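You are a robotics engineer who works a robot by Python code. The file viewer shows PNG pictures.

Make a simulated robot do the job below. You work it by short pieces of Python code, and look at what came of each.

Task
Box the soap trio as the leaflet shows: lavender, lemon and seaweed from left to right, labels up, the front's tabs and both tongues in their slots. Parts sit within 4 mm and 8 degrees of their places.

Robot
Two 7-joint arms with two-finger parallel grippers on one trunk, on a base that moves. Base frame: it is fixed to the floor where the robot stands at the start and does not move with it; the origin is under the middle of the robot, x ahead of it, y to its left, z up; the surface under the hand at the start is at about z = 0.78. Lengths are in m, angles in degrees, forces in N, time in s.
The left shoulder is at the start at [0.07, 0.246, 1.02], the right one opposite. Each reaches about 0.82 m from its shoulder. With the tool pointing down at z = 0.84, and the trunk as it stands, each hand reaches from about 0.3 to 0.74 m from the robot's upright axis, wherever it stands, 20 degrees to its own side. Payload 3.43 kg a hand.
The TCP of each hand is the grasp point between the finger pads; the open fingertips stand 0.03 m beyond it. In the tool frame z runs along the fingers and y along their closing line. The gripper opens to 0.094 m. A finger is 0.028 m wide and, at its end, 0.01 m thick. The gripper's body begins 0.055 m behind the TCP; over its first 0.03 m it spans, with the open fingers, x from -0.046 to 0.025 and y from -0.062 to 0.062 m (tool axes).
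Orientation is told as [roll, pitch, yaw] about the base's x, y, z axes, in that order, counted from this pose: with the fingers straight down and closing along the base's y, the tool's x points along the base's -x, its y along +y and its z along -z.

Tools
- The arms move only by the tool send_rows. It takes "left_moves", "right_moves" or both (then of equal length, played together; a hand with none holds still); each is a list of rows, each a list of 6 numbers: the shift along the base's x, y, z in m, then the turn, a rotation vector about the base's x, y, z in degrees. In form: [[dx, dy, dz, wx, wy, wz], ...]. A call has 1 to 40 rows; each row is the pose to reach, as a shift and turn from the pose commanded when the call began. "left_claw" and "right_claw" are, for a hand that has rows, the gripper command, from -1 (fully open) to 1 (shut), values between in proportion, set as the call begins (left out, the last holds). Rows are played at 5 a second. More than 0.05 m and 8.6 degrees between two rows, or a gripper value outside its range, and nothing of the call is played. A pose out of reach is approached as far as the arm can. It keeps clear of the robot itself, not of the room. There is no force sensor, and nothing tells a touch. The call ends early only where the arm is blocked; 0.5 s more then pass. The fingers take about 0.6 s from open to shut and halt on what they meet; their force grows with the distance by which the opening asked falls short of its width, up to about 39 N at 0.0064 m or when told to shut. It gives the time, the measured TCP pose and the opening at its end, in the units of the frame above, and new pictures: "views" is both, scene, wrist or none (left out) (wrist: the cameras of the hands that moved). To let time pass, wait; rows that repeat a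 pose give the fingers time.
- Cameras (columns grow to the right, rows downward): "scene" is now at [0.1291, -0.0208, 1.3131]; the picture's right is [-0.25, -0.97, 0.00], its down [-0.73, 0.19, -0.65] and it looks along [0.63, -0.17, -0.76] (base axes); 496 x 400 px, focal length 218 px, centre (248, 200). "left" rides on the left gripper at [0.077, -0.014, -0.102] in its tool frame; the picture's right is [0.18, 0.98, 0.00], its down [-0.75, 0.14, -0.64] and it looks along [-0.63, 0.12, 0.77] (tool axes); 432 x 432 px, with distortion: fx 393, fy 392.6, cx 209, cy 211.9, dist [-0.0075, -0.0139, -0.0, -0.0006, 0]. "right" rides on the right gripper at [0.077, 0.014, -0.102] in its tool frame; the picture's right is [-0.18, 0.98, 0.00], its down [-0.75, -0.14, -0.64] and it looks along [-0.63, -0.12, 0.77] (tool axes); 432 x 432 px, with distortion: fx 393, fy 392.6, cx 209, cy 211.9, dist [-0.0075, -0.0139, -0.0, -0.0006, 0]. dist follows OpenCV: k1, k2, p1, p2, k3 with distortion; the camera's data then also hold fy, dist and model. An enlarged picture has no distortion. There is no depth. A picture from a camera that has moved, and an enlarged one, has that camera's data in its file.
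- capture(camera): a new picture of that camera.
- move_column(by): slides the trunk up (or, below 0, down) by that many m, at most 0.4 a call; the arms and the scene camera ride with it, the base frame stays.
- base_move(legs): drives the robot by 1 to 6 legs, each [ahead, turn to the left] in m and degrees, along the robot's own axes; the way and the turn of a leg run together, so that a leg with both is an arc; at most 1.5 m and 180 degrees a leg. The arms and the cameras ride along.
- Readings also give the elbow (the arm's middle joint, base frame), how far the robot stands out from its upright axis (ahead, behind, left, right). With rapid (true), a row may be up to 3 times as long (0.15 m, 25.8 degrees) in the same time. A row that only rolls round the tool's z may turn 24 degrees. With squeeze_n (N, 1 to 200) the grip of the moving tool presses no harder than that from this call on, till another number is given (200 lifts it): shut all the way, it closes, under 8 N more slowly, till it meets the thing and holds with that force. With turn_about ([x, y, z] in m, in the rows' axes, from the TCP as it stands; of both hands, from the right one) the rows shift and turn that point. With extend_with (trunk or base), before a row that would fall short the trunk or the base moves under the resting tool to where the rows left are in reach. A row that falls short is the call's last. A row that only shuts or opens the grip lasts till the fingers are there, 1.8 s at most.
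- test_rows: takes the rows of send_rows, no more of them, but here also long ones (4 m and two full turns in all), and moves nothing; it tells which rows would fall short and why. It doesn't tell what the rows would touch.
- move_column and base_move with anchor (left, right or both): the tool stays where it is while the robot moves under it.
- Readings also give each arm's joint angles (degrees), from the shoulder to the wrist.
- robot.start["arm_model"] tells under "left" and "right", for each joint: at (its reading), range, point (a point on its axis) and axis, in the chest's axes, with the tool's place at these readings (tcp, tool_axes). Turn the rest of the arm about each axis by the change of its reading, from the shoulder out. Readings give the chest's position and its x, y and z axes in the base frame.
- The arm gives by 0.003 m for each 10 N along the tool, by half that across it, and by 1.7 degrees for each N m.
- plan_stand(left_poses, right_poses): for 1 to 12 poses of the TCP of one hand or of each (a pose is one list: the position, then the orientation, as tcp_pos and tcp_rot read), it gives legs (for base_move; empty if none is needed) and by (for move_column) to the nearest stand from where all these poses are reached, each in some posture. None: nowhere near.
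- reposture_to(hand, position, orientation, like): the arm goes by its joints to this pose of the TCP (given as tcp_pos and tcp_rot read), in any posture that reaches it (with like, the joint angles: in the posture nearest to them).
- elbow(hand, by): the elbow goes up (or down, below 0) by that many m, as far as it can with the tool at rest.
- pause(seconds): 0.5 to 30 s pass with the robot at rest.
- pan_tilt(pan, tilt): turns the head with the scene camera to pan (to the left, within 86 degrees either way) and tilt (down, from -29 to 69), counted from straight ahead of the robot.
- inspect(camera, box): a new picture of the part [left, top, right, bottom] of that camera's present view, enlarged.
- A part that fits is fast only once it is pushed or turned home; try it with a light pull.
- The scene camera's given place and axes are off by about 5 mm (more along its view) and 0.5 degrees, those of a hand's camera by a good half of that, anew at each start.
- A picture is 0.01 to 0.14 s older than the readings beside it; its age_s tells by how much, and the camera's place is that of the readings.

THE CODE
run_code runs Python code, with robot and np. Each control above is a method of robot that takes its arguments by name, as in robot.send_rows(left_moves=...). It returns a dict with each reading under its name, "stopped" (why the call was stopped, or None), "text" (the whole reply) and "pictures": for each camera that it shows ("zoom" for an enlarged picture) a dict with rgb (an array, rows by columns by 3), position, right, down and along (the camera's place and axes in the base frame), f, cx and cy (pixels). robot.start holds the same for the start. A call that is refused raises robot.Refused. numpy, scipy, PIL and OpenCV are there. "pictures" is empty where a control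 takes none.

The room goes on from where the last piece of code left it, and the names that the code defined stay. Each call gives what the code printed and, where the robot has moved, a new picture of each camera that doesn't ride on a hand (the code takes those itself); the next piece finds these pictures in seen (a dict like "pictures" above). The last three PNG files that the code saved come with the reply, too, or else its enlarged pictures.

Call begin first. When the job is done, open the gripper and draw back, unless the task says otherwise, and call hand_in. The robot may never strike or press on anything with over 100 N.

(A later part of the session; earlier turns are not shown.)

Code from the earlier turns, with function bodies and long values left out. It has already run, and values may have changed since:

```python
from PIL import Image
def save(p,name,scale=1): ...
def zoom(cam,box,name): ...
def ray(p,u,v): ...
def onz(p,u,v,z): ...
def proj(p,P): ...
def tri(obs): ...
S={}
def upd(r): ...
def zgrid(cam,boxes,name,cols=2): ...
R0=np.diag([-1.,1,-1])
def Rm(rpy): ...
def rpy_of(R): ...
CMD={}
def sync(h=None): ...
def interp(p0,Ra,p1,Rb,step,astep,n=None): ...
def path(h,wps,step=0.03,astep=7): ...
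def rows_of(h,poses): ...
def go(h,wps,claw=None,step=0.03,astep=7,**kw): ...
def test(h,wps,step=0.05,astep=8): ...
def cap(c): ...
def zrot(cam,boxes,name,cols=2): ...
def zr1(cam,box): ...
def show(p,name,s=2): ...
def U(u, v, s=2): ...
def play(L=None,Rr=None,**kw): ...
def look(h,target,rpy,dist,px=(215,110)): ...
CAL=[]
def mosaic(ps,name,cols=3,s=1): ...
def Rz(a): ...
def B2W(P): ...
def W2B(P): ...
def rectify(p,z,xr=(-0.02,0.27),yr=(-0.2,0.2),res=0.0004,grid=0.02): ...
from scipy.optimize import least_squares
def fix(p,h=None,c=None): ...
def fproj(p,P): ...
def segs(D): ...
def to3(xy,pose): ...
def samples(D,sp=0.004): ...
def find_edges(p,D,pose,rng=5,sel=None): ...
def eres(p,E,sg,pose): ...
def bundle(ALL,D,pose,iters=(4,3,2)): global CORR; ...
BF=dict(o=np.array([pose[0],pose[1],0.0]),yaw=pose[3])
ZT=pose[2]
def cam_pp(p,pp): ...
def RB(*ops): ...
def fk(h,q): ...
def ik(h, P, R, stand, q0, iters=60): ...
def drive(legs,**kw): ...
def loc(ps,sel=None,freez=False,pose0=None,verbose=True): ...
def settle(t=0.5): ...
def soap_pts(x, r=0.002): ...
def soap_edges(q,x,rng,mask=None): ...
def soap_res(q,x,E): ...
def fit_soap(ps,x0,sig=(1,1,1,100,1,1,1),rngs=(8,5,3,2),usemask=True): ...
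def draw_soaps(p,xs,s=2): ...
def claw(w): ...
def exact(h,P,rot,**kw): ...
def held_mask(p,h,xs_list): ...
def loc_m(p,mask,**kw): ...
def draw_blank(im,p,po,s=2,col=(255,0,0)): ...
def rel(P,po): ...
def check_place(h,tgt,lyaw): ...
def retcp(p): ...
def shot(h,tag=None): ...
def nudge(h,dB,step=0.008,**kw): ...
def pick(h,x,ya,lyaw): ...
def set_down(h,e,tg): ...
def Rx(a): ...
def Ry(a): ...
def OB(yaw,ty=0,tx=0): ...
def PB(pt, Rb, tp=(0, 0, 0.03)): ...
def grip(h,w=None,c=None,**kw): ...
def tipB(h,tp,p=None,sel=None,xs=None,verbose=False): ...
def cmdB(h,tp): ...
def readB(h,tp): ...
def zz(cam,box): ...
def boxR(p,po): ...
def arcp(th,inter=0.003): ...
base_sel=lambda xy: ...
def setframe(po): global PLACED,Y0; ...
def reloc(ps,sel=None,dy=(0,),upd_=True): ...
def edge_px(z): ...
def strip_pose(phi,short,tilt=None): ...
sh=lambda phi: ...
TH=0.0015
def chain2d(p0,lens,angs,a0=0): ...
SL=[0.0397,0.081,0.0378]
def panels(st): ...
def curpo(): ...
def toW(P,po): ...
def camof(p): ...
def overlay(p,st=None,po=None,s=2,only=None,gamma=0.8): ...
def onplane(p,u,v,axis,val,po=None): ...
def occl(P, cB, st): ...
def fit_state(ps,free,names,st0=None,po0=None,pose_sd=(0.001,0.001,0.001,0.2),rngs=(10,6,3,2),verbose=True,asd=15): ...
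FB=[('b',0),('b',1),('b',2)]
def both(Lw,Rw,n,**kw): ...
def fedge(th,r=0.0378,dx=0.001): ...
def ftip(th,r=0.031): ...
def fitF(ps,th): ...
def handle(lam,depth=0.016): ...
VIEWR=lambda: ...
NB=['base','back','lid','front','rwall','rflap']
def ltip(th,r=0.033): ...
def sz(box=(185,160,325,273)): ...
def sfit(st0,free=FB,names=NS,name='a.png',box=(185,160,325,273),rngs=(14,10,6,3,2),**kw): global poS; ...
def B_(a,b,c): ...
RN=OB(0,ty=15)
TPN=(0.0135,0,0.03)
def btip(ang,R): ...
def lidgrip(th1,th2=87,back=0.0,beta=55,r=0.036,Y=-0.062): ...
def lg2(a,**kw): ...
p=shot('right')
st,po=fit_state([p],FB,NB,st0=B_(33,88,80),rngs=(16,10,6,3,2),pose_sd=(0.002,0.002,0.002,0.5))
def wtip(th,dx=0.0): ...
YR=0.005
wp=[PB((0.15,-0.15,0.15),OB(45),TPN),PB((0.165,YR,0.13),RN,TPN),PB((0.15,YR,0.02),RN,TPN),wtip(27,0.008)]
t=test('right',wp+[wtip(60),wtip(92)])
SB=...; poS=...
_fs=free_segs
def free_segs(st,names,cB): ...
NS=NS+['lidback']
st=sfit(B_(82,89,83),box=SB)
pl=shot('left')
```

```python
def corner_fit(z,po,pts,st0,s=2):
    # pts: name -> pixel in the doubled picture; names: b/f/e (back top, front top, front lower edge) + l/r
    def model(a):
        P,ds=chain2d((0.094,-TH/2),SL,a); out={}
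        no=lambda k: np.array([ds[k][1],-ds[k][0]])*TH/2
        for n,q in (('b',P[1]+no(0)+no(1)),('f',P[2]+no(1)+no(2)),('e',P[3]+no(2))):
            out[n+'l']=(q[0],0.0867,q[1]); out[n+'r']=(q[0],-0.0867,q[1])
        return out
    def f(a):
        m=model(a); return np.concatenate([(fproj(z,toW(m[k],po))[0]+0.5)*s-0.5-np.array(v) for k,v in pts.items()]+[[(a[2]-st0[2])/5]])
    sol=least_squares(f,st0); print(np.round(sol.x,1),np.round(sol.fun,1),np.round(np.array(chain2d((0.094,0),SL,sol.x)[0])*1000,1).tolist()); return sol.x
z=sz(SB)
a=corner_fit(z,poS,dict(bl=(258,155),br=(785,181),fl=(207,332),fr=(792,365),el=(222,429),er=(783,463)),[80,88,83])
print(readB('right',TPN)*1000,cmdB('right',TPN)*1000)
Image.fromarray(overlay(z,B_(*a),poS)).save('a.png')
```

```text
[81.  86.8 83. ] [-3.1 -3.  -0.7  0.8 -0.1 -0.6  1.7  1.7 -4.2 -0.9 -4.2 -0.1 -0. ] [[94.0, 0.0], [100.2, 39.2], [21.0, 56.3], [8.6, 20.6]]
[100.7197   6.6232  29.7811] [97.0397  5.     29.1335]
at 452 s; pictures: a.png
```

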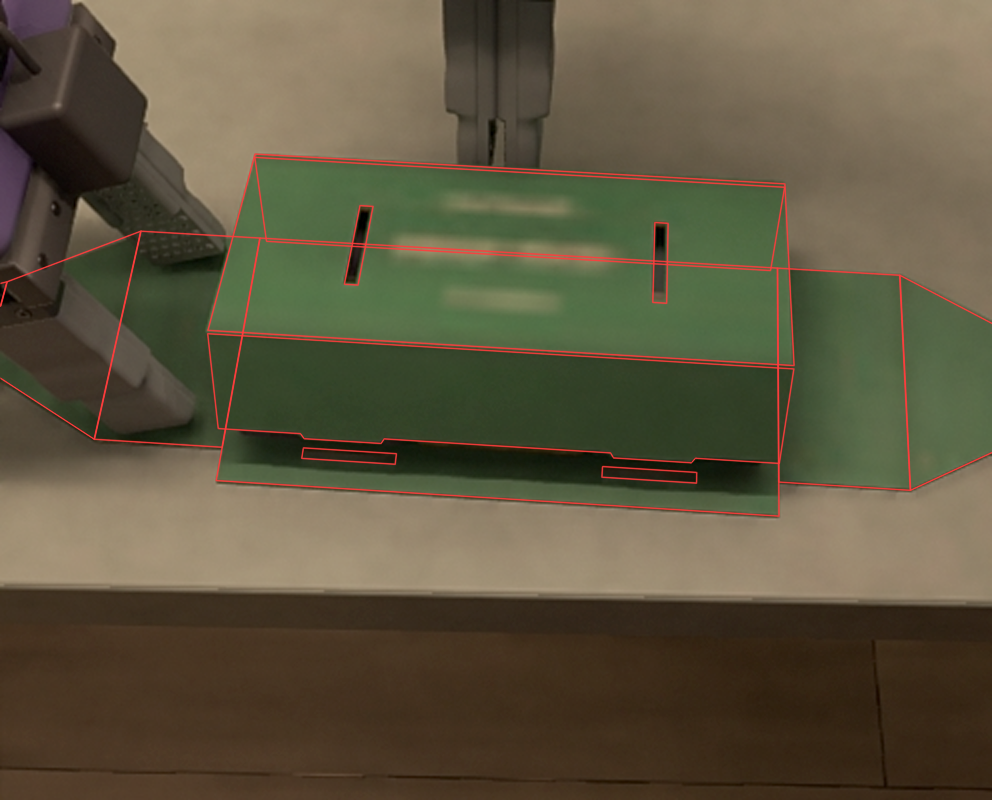

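```python
ST=B_(*a)
play(Rr=[wtip(x) for x in (89,92,94,96)]); settle(); z=sz(SB); print(readB('right',TPN)*1000)
Image.fromarray(overlay(z,B_(91,87,83),poS)).save('a.png')
# finger profile from the first calibration picture (tool frame)
def tool_pt(p,u,v,axis,val):
    o,d=ray(fix(p),u,v); o=p['R'].T@(o-p['tcp']); d=p['R'].T@d; return (o+d*(val-o[axis])/d[axis])*1000
def U3(u,v): return (1295-u+0.5)/3-0.5,(899-v+0.5)/3-0.5
p0=CAL[0]
for n,uv,ax,val in (('tip near corner',(1063,470),1,-0.047),('tip far corner',(990,303),1,-0.047),('tip near corner 2',(287,603),1,0.047),('tip far corner 2',(291,408),1,0.047),('near rail end',(1100,335),0,0.013),('far rail end',(1020,192),0,-0.011),('far rail end 2',(255,305),0,-0.011),('step',(1255,315),0,0.013),('step root',(1197,343),0,0.013),('outer tip',(1135,455),0,0.013)):
    print(n,np.round(tool_pt(p0,*U3(*uv),ax,val),1))
```

```text
right pos [0.5193, -0.0674, 0.8366] err mm [ 1.9 -0.5  1.3] rot [-0.1, 14.8, -12.0] w 0.0041 t 453.4
[95.4706  5.581  29.0173]
tip near corner [ 14.5 -47.   27.6]
tip far corner [-11.2 -47.   26.6]
tip near corner 2 [13.6 47.  28.7]
tip far corner 2 [-13.7  47.   29. ]
near rail end [ 13.  -44.7   1. ]
far rail end [-11.  -45.9   4.1]
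far rail end 2 [-11.   44.9   4.3]
step [ 13.  -63.    2.1]
step root [ 13.  -57.6   5.9]
outer tip [ 13.  -58.   30.1]
at 454 s; pictures: scene, a.png
```

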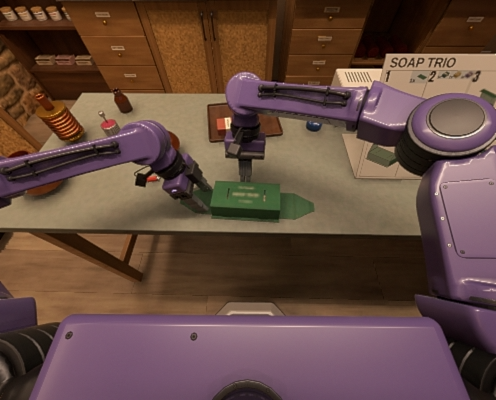

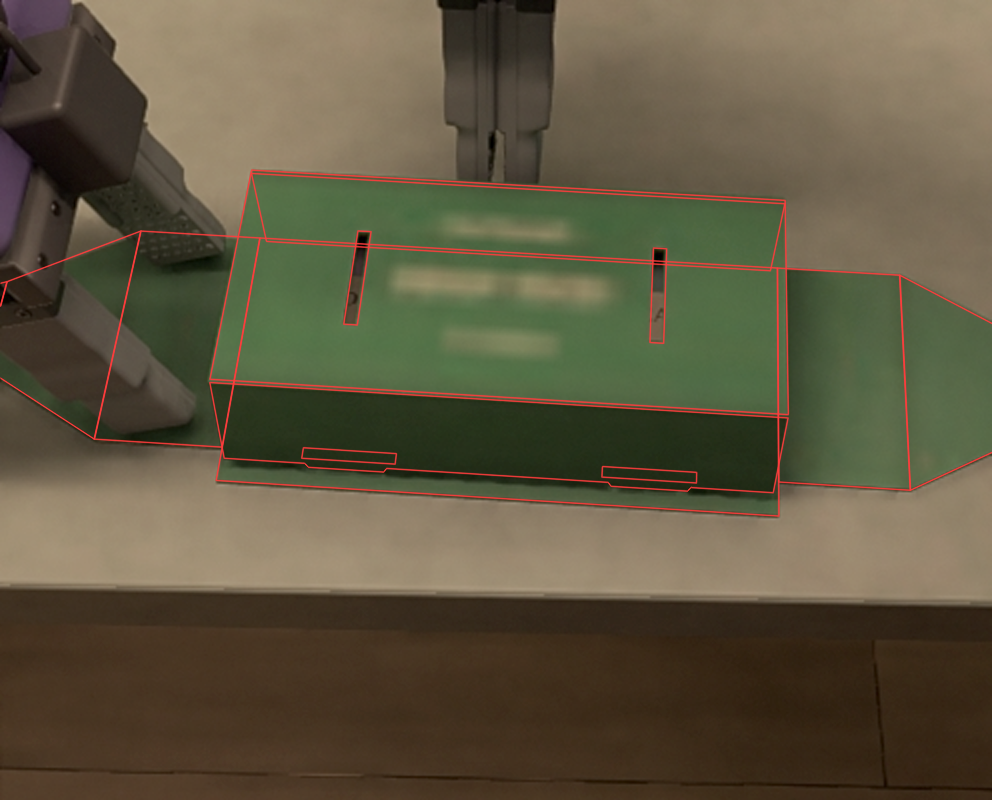

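```python
play(Rr=[wtip(x) for x in np.arange(90,38,-5)],quiet=True)
go('right',[PB((0.145,YR,0.03),RN,TPN),PB((0.16,YR,0.13),RN,TPN),PB((0.13,-0.12,0.15),OB(50),TPN)],quiet=True,astep=8)
go('right',[PB((0.06,-0.18,0.09),OB(90,tx=30))],quiet=True,astep=8,claw=-1); settle(); p=shot('right')
st,po=fit_state([p],FB,NB,st0=B_(56,86,83),rngs=(16,10,6,3,2),pose_sd=(0.002,0.002,0.002,0.5))
mosaic([overlay(p,st,po)],'a.png',1); print(chain2d((0.094,0),SL,st['b'])[0])
```

```text
fit {'b': [60.4, 86.5, 82.9], 'l': [0, 0, 0], 'r': [0, 0, 0]} inl 152 / 166 shift [-1.7 -0.4 -1.2] dyaw -0.52
[array([0.094, 0.   ]), array([0.1136, 0.0345]), array([0.0457, 0.0787]), array([0.0213, 0.0499])]
at 462 s; pictures: scene, a.png
```

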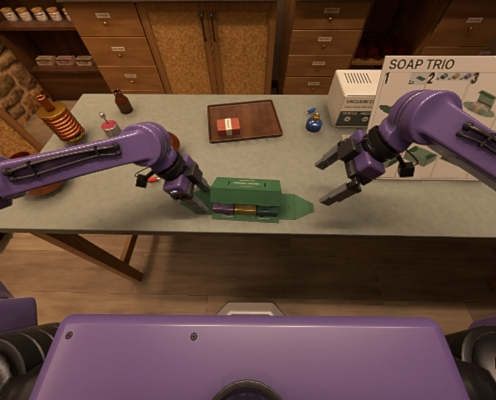

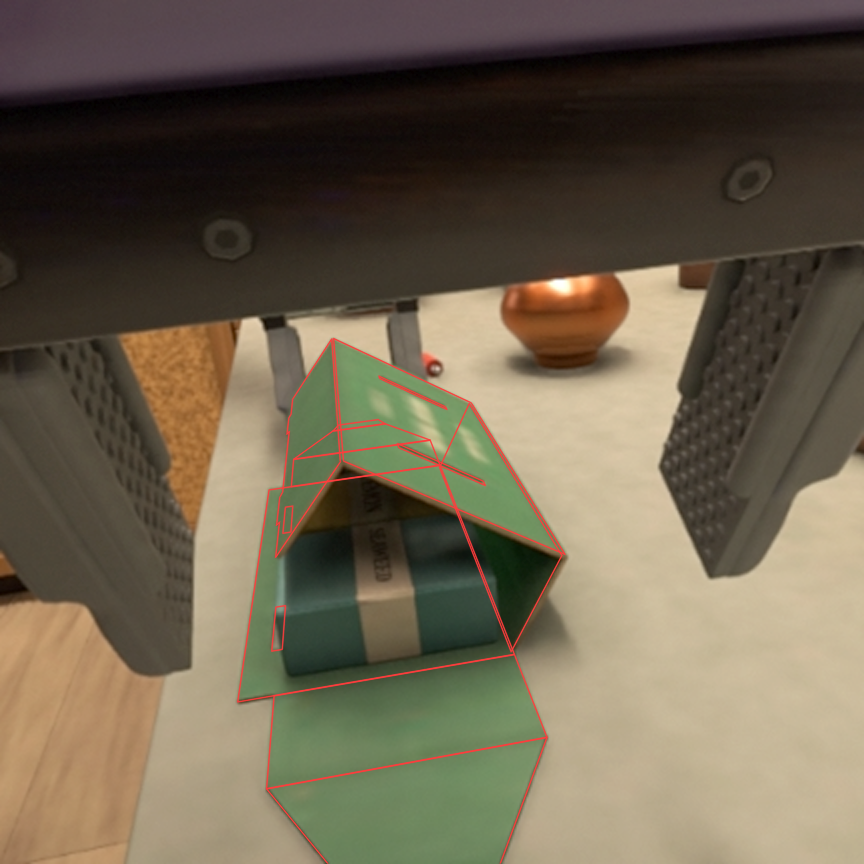

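```python
ST=st; setframe(po); YC=-0.04
def clamp(th1,th2,depth=0.023,dx=0.0,Y=None,yaw=90,tilt=None):
    pts,ds=chain2d((0.094,0),SL,[th1,th2,0]); nin=np.array([-ds[1][1],ds[1][0]]); q=pts[1]+ds[1]*(0.0405+dx)+nin*(depth-0.0015)
    return PB((q[0],YC if Y is None else Y,q[1]),OB(yaw,ty=180-th1-th2 if tilt is None else tilt))
wp=[PB((0.09,-0.12,0.12),OB(90,ty=20)),clamp(60.4,86.5,-0.03,0.0007),clamp(60.4,86.5,0.003,0.0007)]
t=test('right',wp+[clamp(90,90)])
if 'every row' in t['text']:
    go('right',wp,step=0.015,astep=8); settle(); p=shot('right'); s_,po_=fit_state([p],FB,['lid','front','lidback'],pose_sd=(0.002,0.001,0.001,0.3),asd=1,rngs=(8,5,3,2))
    mosaic([overlay(p,s_,po_)],'a.png',1)
    P,ds=chain2d((0.094,-TH/2),SL,s_['b'])
    for k in (1,2): print(p['R'].T@(toW([P[k][0],YC,P[k][1]],po_)-p['tcp'])*1000)
```

```text
frame {'o': array([ 0.4043, -0.0483,  0.    ]), 'yaw': np.float64(-12.540445960573404)}
every row is in reach
right pos [0.4895, -0.1073, 0.8635] err mm [1.5 0.6 1.9] rot [33.0, 0.1, 77.6] w 0.094 t 465.9
fit {'b': [60.6, 86.7, 82.9], 'l': [0, 0, 0], 'r': [0, 0, 0]} inl 23 / 23 shift [-0.3 -0.3 -0. ] dyaw 0.01
[ -0.326  -43.9084  30.8994]
[-0.5366 37.0911 31.0879]
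at 466 s; pictures: scene, a.png
```

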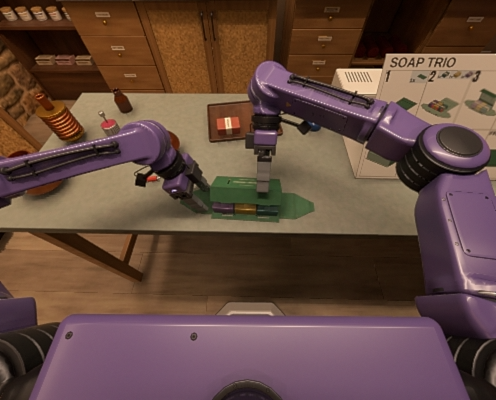

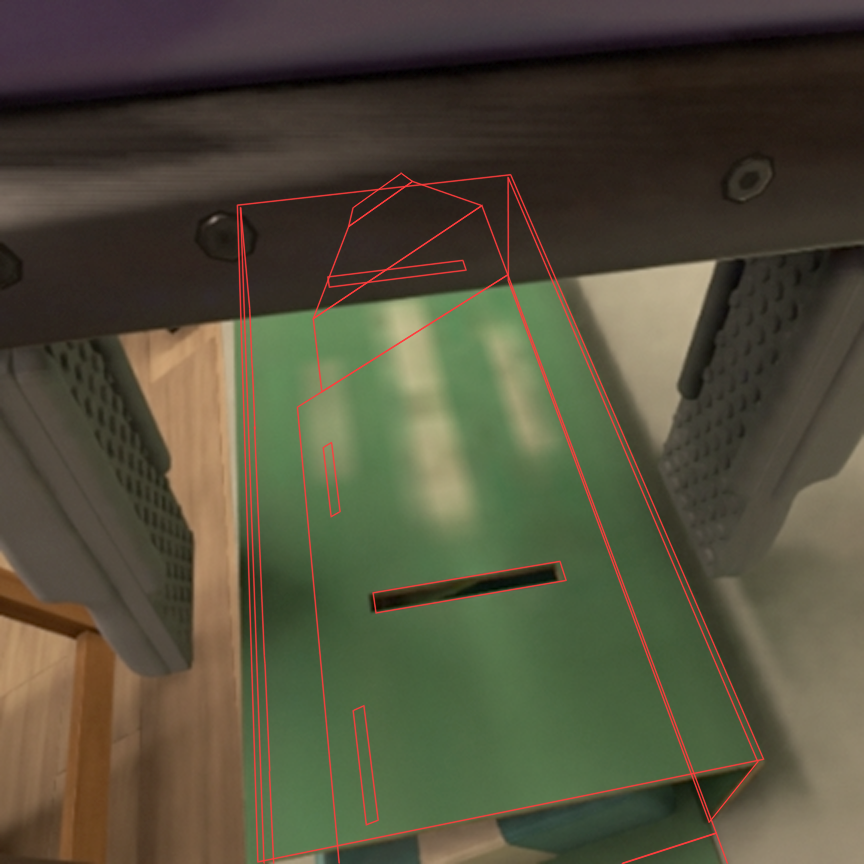

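```python
DX=-0.001
go('right',[clamp(60.4,86.5,0.003,DX)],quiet=True); go('right',[clamp(60.4,86.5,0.024,DX)],step=0.005); settle()
grip('right',c=1,squeeze_n=9); settle(1.0); print(S['right_width'])
p=shot('right'); pl=shot('left'); mosaic([overlay(p),overlay(pl)],'a.png',2,0.75)
```

```text
right pos [0.4788, -0.105, 0.845] err mm [0.6 0.8 2. ] rot [32.9, 0.0, 77.6] w 0.094 t 468.3
right pos [0.4802, -0.1058, 0.8438] err mm [ 2.  -0.   0.8] rot [33.0, 0.0, 77.6] w 0.0831 t 470.3
0.0831
at 471 s; pictures: scene, a.png
```

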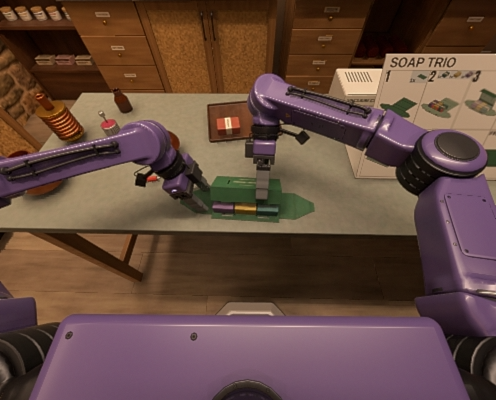

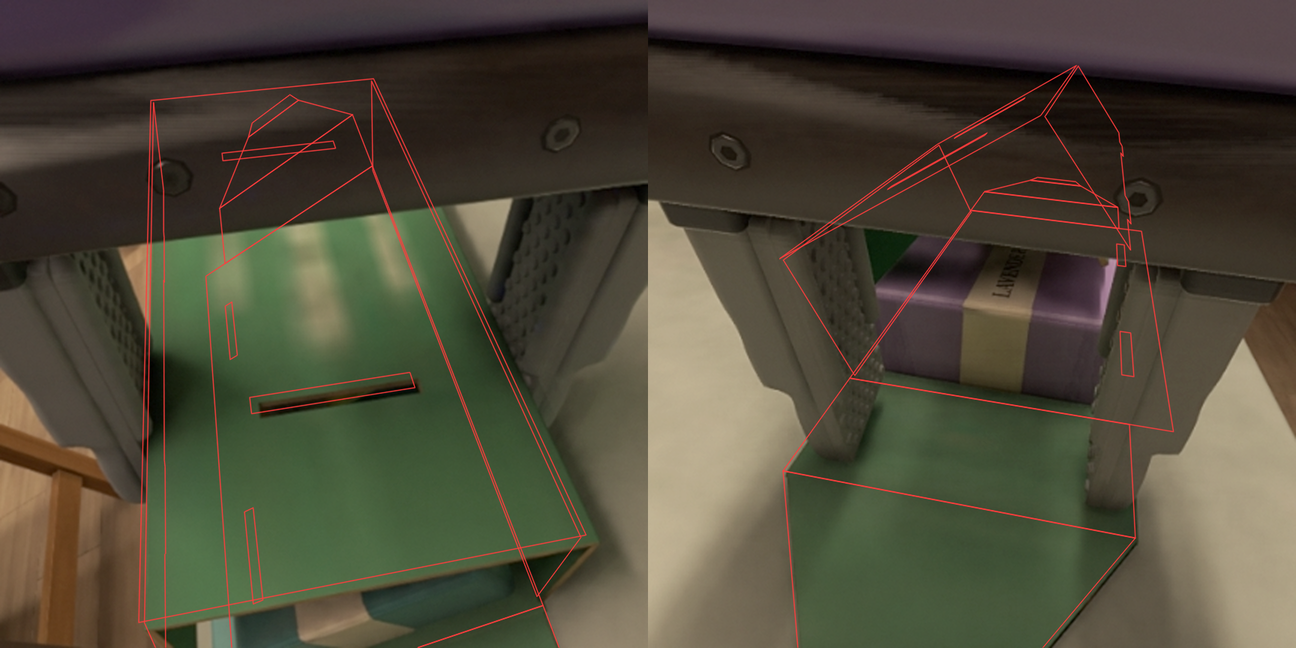

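```python
DX=0.0012
play(Rr=[clamp(a,90,0.0245,DX) for a in np.arange(57,86.1,2.9)]); settle(); print(S['right_width'])
z=sz(SB); Image.fromarray(overlay(z,B_(86,90,90),poS)).save('a.png')
z2=sz((205,200,287,230)); save(z2,'b.png',2)
```

```text
right pos [0.4518, -0.0981, 0.8484] err mm [ 1.8  1.4 18.2] rot [6.2, -0.6, 77.3] w 0.0813 t 474.3
0.0813
at 475 s; pictures: scene, a.png, b.png
```

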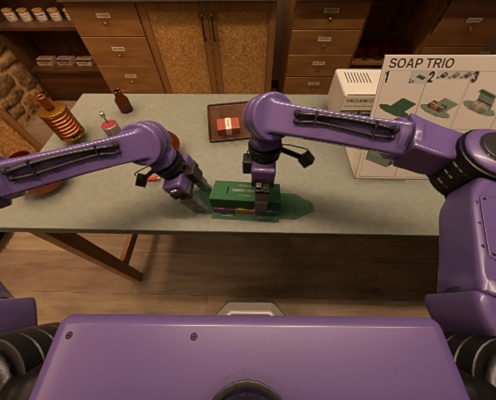

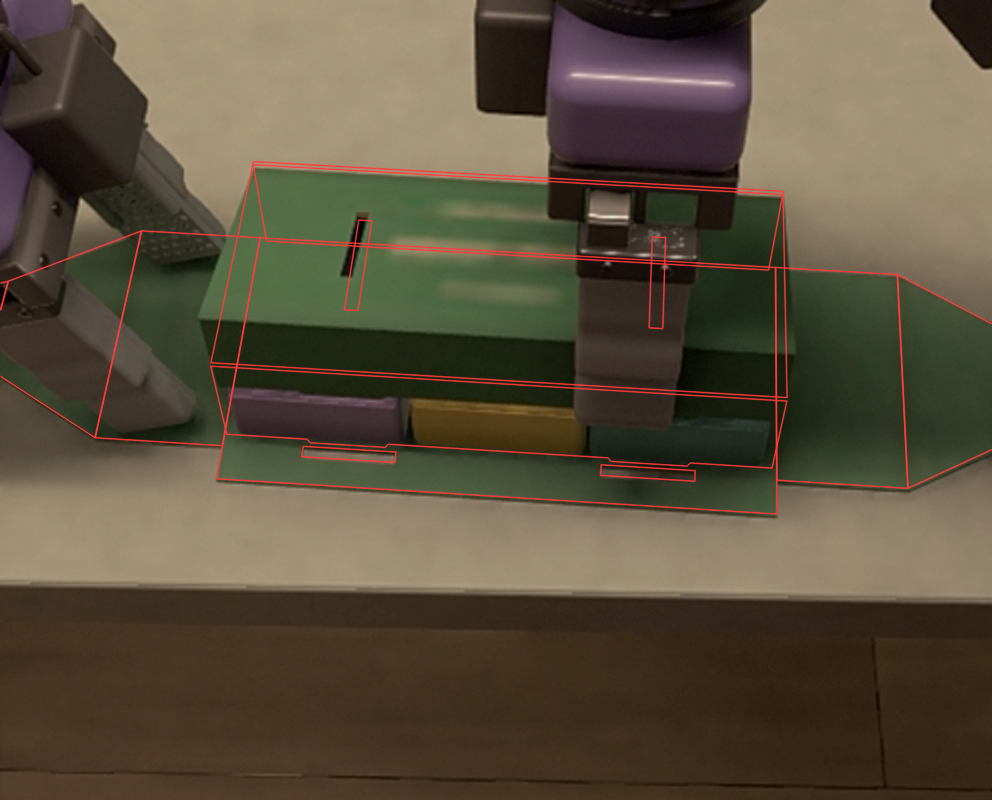

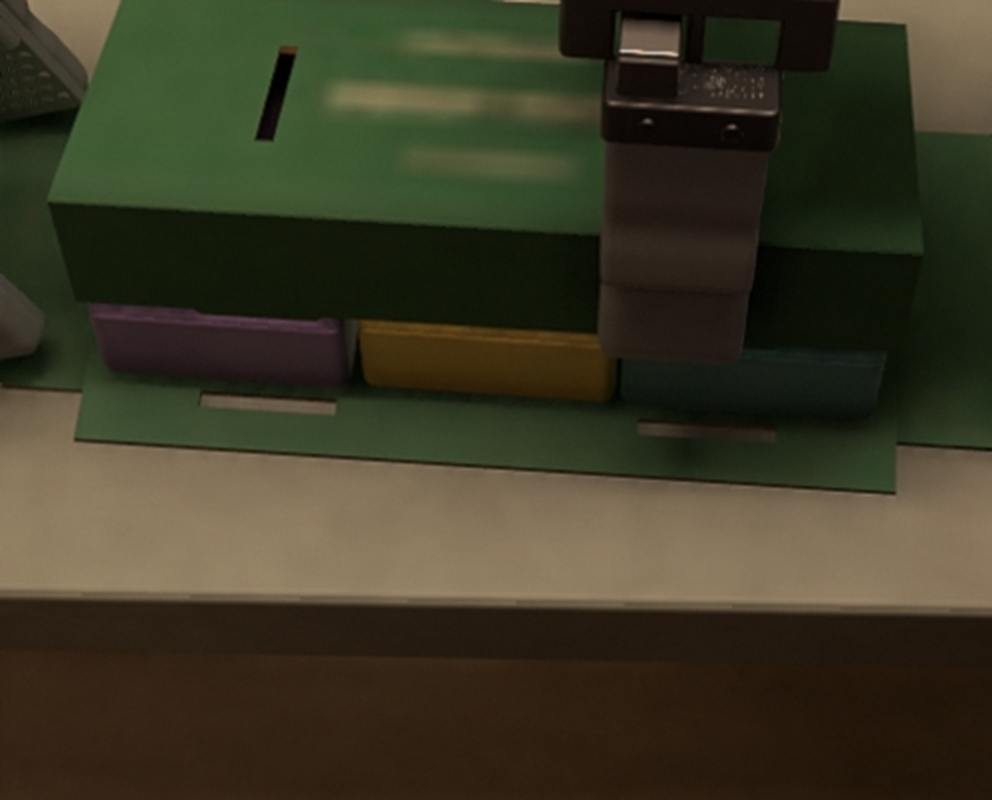

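```python
play(Rr=[clamp(a,90,0.0245,DX) for a in np.arange(83,60,-2.9)]); settle(); print(S['right_width'])
z=sz(SB); Image.fromarray(overlay(z,B_(62,90,90),poS)).save('a.png')
p=shot('right'); pl=shot('left'); mosaic([overlay(p,B_(62,90,90)),overlay(pl,B_(62,90,90))],'b.png',2,0.75)
```

```text
right pos [0.4758, -0.1042, 0.845] err mm [3.7 0.2 3.7] rot [26.5, -0.1, 77.4] w 0.0828 t 477.0
0.0827
at 478 s; pictures: scene, a.png, b.png
```

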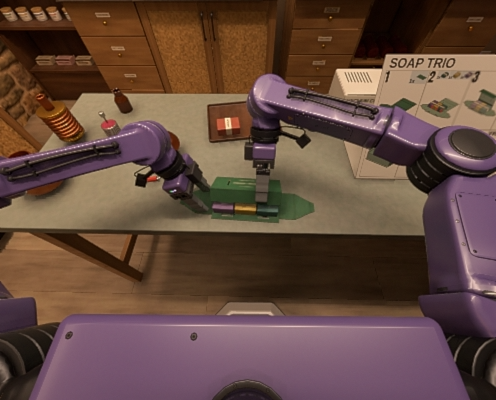

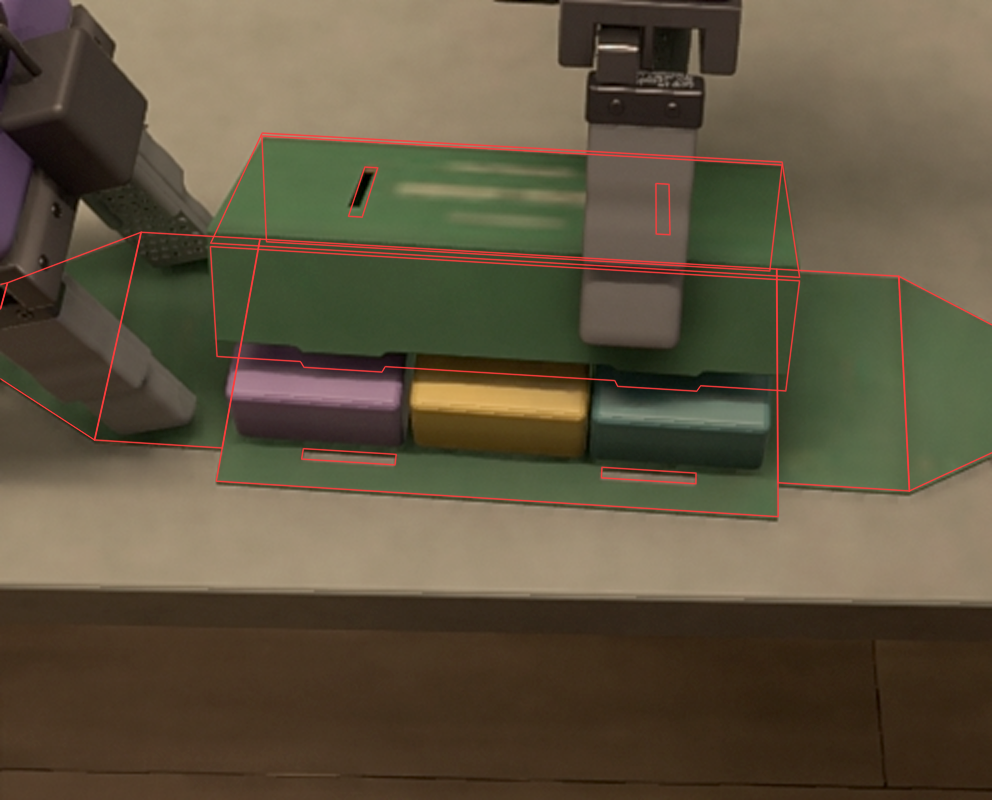

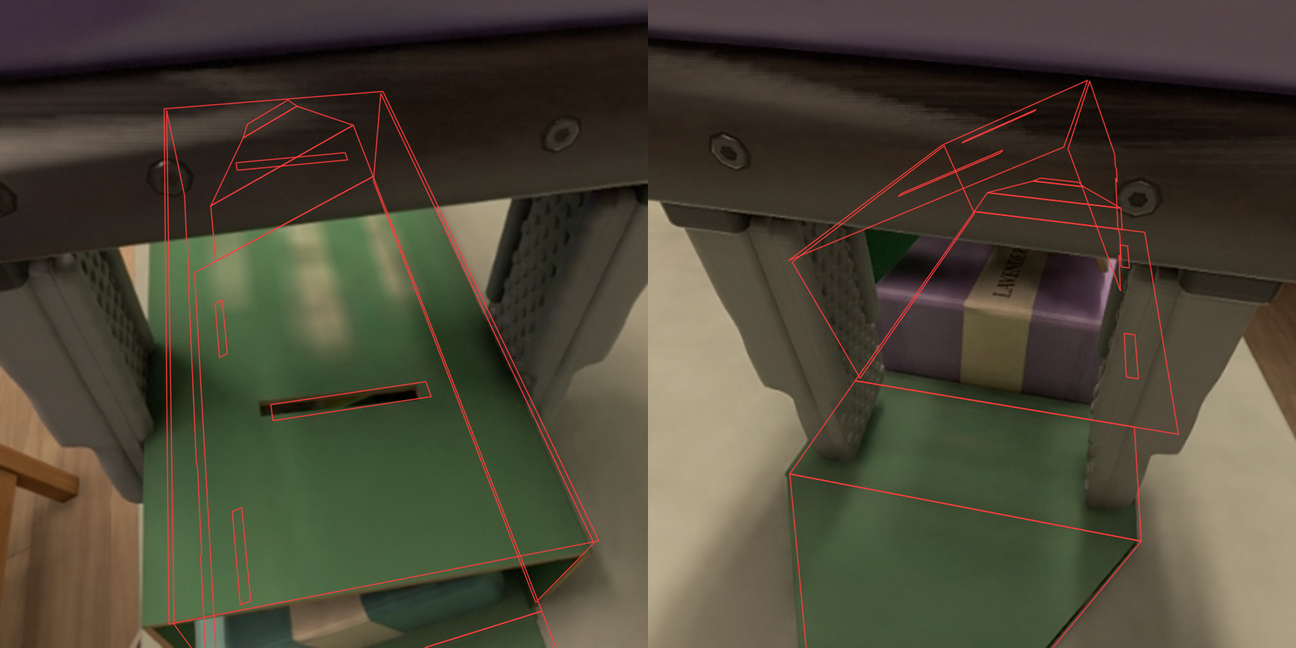

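```python
def err(h): return W2B(np.array(S[h+'_tcp_pos']))-W2B(CMD[h][0])
def guarded(h,ps,lim=0.005,chunk=2,**kw):
    for i in range(0,len(ps),chunk):
        prev=CMD[h]
        (play(L=ps[i:i+chunk],quiet=True,**kw) if h=='left' else play(Rr=ps[i:i+chunk],quiet=True,**kw)); e=err(h)
        if np.linalg.norm(e)>lim:
            print('GUARD at',i,np.round(e*1000,1)); (play(L=[prev],quiet=True) if h=='left' else play(Rr=[prev],quiet=True)); return False
    print(h,'err',np.round(e*1000,1),'w',S[h+'_width']); return True
grip('right',c=-1,squeeze_n=200,quiet=True); settle(); print(err('right')*1000)
go('right',[clamp(60,90,0.024,0.003)],quiet=True); settle(); print(err('right')*1000)
ok=guarded('right',[clamp(a,90,0.024,0.0062) for a in np.arange(62,81,2.0)],lim=0.006)
z=sz(SB); Image.fromarray(overlay(z,B_(80,87,83),poS)).save('a.png')
```

```text
[1.0603 1.5738 1.4132]
[1.0796 1.8236 2.5109]
right err [ 1.4 -0.1  0.1] w 0.0941
at 484 s; pictures: scene, a.png
```

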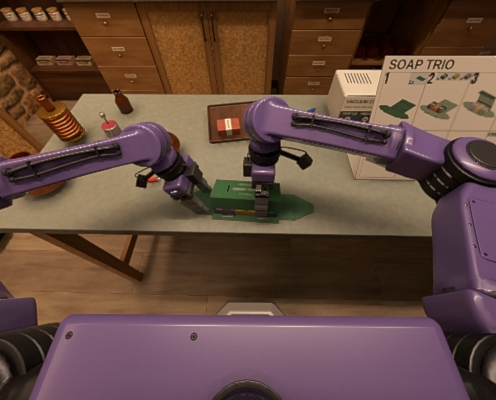

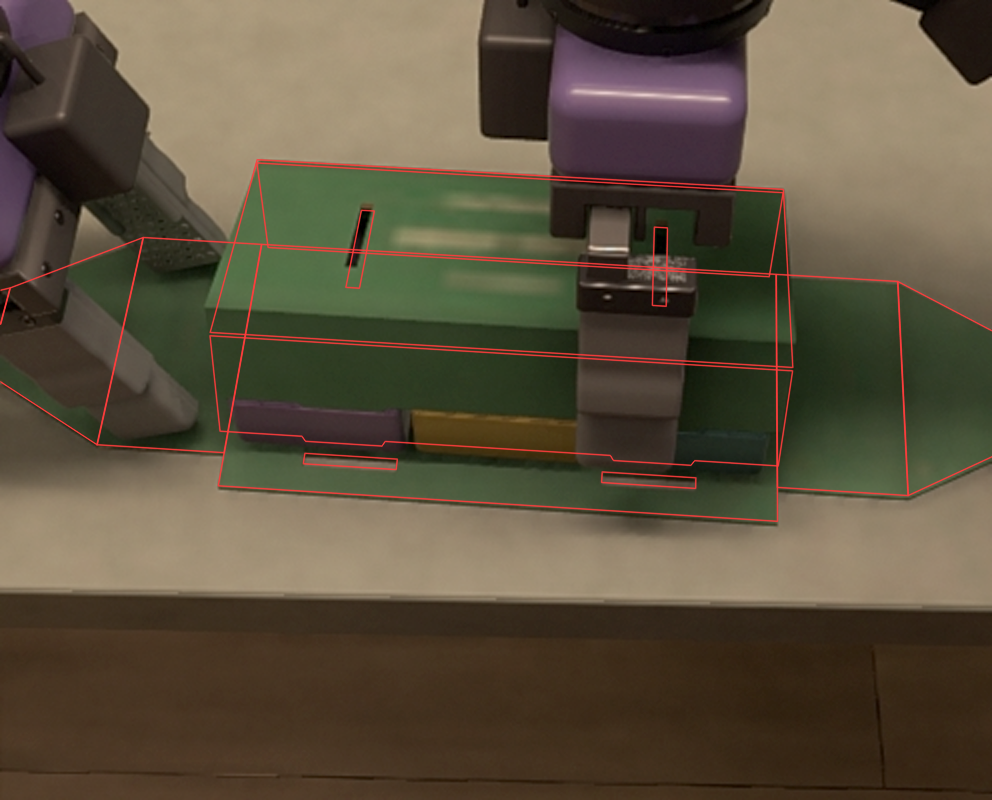

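```python
p=shot('right'); pl=shot('left'); mosaic([overlay(p,B_(80,87,83)),overlay(pl,B_(80,87,83))],'b.png',2,0.75)
play(Rr=[clamp(a,90,0.024,0.0062) for a in np.arange(77,59,-3.0)]+[clamp(60,88,0.024,0.0)],quiet=True)
go('right',[clamp(60,88,-0.03,0.0)],step=0.012,quiet=True)
go('right',[PB((0.09,-0.12,0.12),OB(90,ty=20)),PB((0.04,-0.17,0.07),OB(90,tx=35))],quiet=True,astep=8); settle(); p=shot('right')
st,po=fit_state([p],FB,NB,st0=B_(60,86,86),rngs=(16,10,6,3,2),pose_sd=(0.002,0.002,0.002,0.5))
xs=[np.r_[toW([0.0533,y,0.0268],po),po[3],0.075,0.055,0.027] for y in (-0.0568,)]
mosaic([overlay(p,st,po),draw_soaps(p,xs)],'a.png',2,0.8); print(chain2d((0.094,0),SL,st['b'])[0])
```

```text
fit {'b': [65.0, 78.5, 97.5], 'l': [0, 0, 0], 'r': [0, 0, 0]} inl 175 / 193 shift [-0.   0.   0.1] dyaw -0.29
[array([0.094, 0.   ]), array([0.1108, 0.036 ]), array([0.0456, 0.0842]), array([0.0273, 0.0511])]
at 491 s; pictures: scene, b.png, a.png
```

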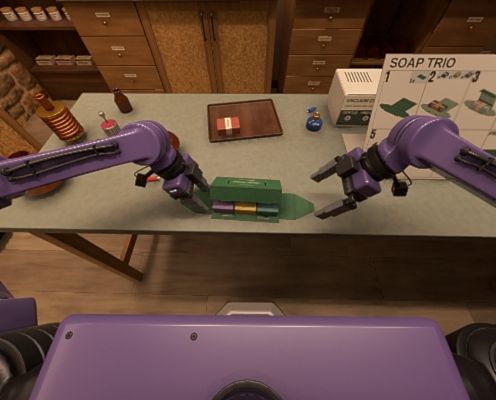

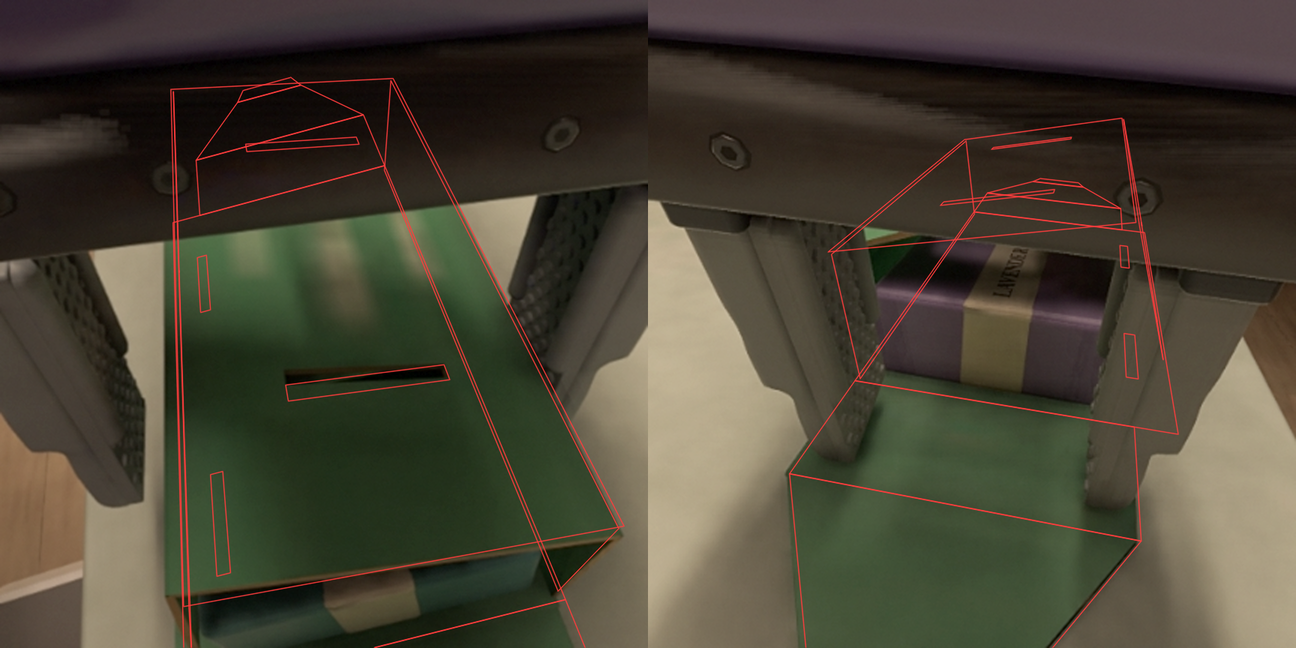

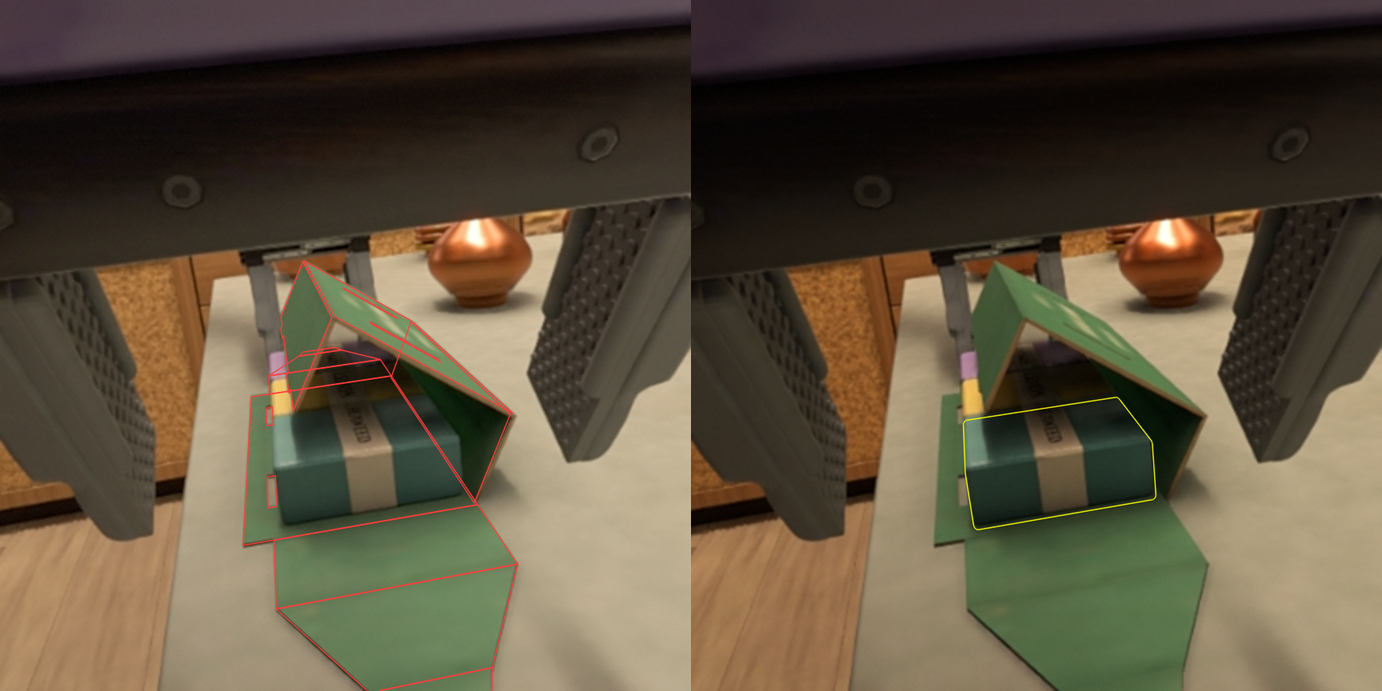

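```python
ST=st; setframe(po)
def frontgrip(a,back=0.0,beta=60,u=0.032,Y=-0.0717):
    pts,ds=chain2d((0.094,-0.0004),SL,a); nout=np.array([ds[2][1],-ds[2][0]]); q=pts[2]+ds[2]*u+nout*0.0005
    return PB((q[0],Y,q[1]),Ry(270-sum(a))@Rx(beta)@Rz(90)@R0,(0,0,0.03+back))
A0=np.array(st['b']); A1=np.array([55,90,66.])
wp=[frontgrip(A0,0.04),frontgrip(A0),frontgrip(A1)]
t=test('right',wp)
if 'every row' in t['text']:
    go('right',wp[:1],claw=claw(0.017),astep=8); settle(); print(err('right')*1000); p=shot('right'); mosaic([overlay(p)],'a.png',1)
```

```text
frame {'o': array([ 0.4043, -0.0483,  0.    ]), 'yaw': np.float64(-12.828570781319145)}
every row is in reach
right pos [0.4212, -0.1865, 0.8672] err mm [ 0.8  1.2 -0.1] rot [48.0, -49.2, 37.3] w 0.0175 t 492.4
[-0.3204  2.1627  0.1043]
at 493 s; pictures: scene, a.png
```

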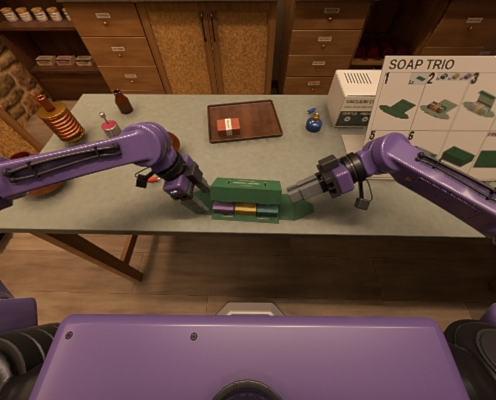

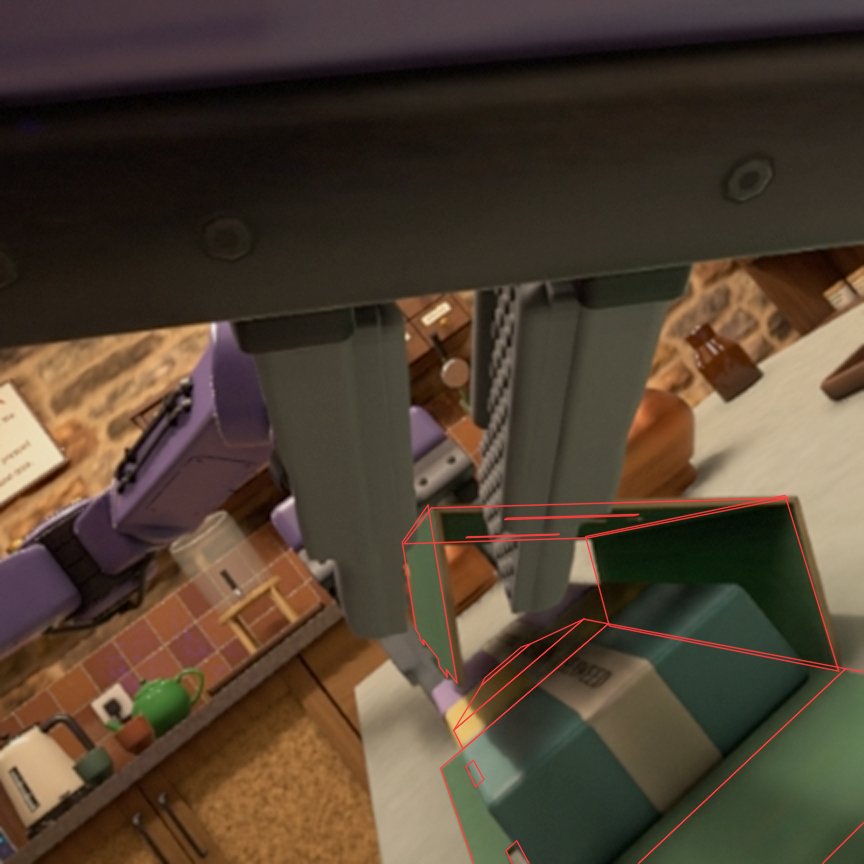

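```python
def rebend(A0,A1,A2):
    ok=guarded('right',[frontgrip(A0,b) for b in np.linspace(0.035,0,6)])
    if not ok: return
    grip('right',c=1,squeeze_n=15,quiet=True); settle(); print(S['right_width'])
    ok=guarded('right',[frontgrip(A0+(A1-A0)*f) for f in np.linspace(0,1,11)[1:]],lim=0.006,chunk=5); settle(); p1=shot('right')
    guarded('right',[frontgrip(A1+(A2-A1)*f) for f in np.linspace(0,1,7)[1:]],lim=0.006,chunk=3)
    grip('right',w=0.017,squeeze_n=200,quiet=True); settle()
    go('right',[frontgrip(A2,0.05)],step=0.012,quiet=True)
    go('right',[PB((0.04,-0.17,0.07),OB(90,tx=35))],quiet=True,astep=8); grip('right',c=-1,quiet=True); settle(); p=shot('right')
    st,po=fit_state([p],FB,NB,st0=B_(*A2),rngs=(20,14,10,6,3,2),pose_sd=(0.002,0.002,0.002,0.5))
    mosaic([overlay(p1,B_(*A1)),overlay(p,st,po)],'a.png',2,0.8); print(chain2d((0.094,0),SL,st['b'])[0]); return st,po
st,po=rebend(A0,A1,np.array([62,84,82.]))
```

```text
right err [ 0.6  0.1 -0.7] w 0.0175
0.0014
right err [1.5 0.6 1. ] w 0.0014
right err [ 0.9  0.9 -0.1] w 0.0014
fit {'b': [61.9, 83.7, 82.8], 'l': [0, 0, 0], 'r': [0, 0, 0]} inl 170 / 191 shift [-0.6  0.8 -0.5] dyaw 0.01
[array([0.094, 0.   ]), array([0.1127, 0.035 ]), array([0.0458, 0.0807]), array([0.0208, 0.0525])]
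at 510 s; pictures: scene, a.png
```

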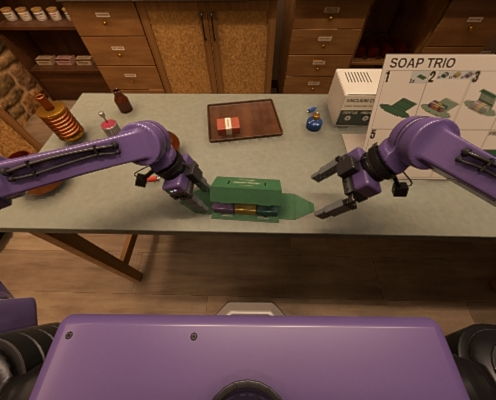

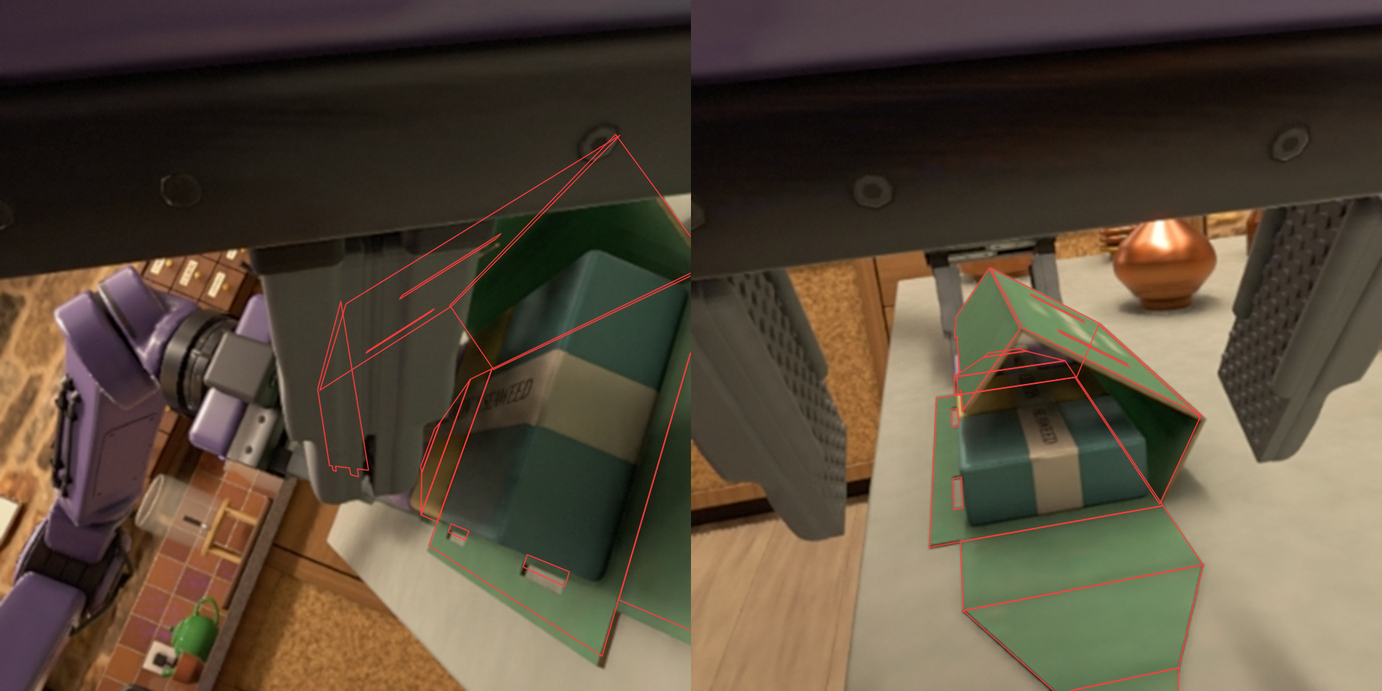

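```python
ST=st; setframe(np.r_[B2W([-0.0003,0,0])[:2],ZT,BF['yaw']])
go('right',[PB((0.09,-0.12,0.12),OB(90,ty=20)),clamp(62,86,-0.03,0.001),clamp(62,86,0.0,0.0005)],step=0.02,astep=8,quiet=True)
ok=guarded('right',[clamp(62,86,d,0.0005) for d in (0.006,0.012,0.018,0.023)])
if ok: ok=guarded('right',[clamp(62,90,0.023,0.004)]+[clamp(a,90,0.023,0.0062) for a in np.arange(64,83,2.0)],lim=0.005)
z=sz(SB); Image.fromarray(overlay(z,B_(82,85,83),poS)).save('a.png')
```

```text
frame {'o': array([ 0.404 , -0.0482,  0.    ]), 'yaw': np.float64(-12.828570781319145)}
right err [ 1.7  1.4 -0.2] w 0.0939
right err [1.3 0.7 0.7] w 0.094
at 520 s; pictures: scene, a.png
```

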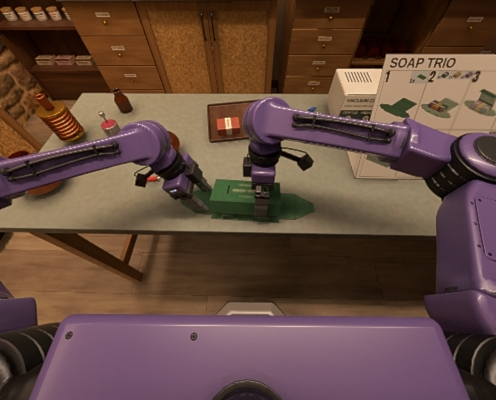

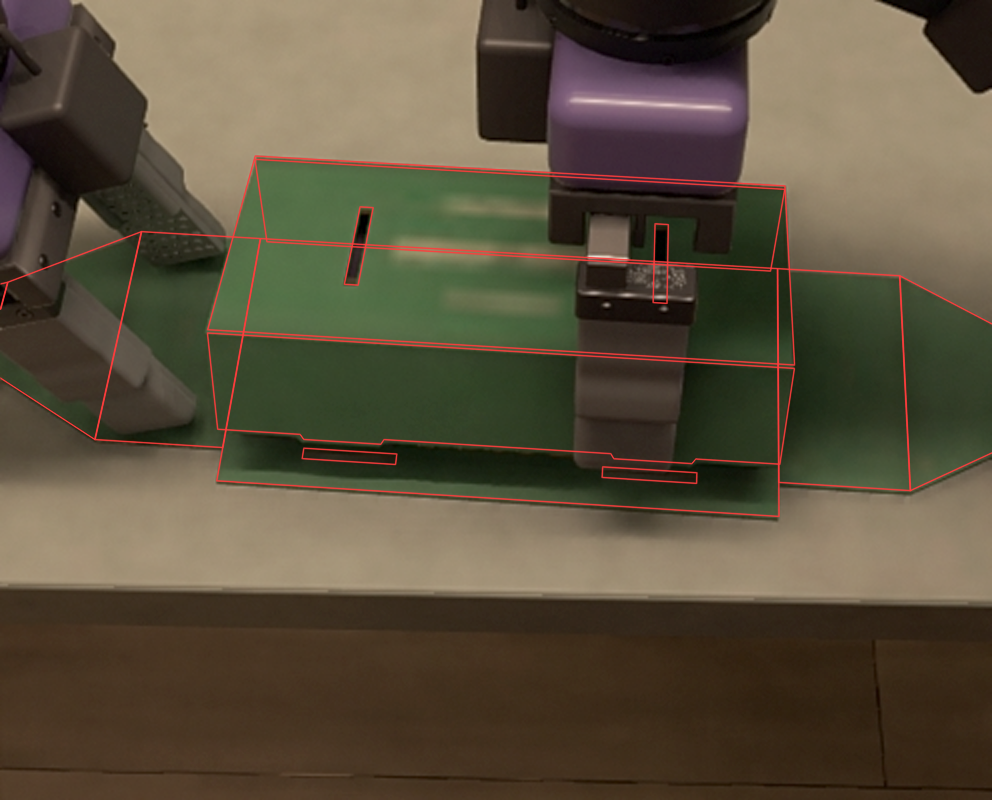

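```python
ok=guarded('right',[clamp(a,90,d,0.0062) for a,d in ((84,0.022),(86,0.021),(88,0.020),(90,0.019))])
for w in (0.090,0.0865,0.083):
    go('right',[clamp(90,90,0.019,0.0012+(w-0.084)/2)],claw=claw(w),quiet=True); settle(); print(w,S['right_width'],err('right')*1000)
z=sz(SB); Image.fromarray(overlay(z,B_(90,85,95),poS)).save('a.png')
pl=shot('left'); p=shot('right'); mosaic([overlay(p,B_(90,85,95)),overlay(pl,B_(90,85,95))],'b.png',2,0.75)
```

```text
right err [1.2 0.6 0.9] w 0.094
0.09 0.0904 [-0.206   1.7792  1.0373]
0.0865 0.0863 [1.7675 1.1913 0.9373]
0.083 0.0845 [1.8662 0.279  1.5373]
at 526 s; pictures: scene, a.png, b.png
```

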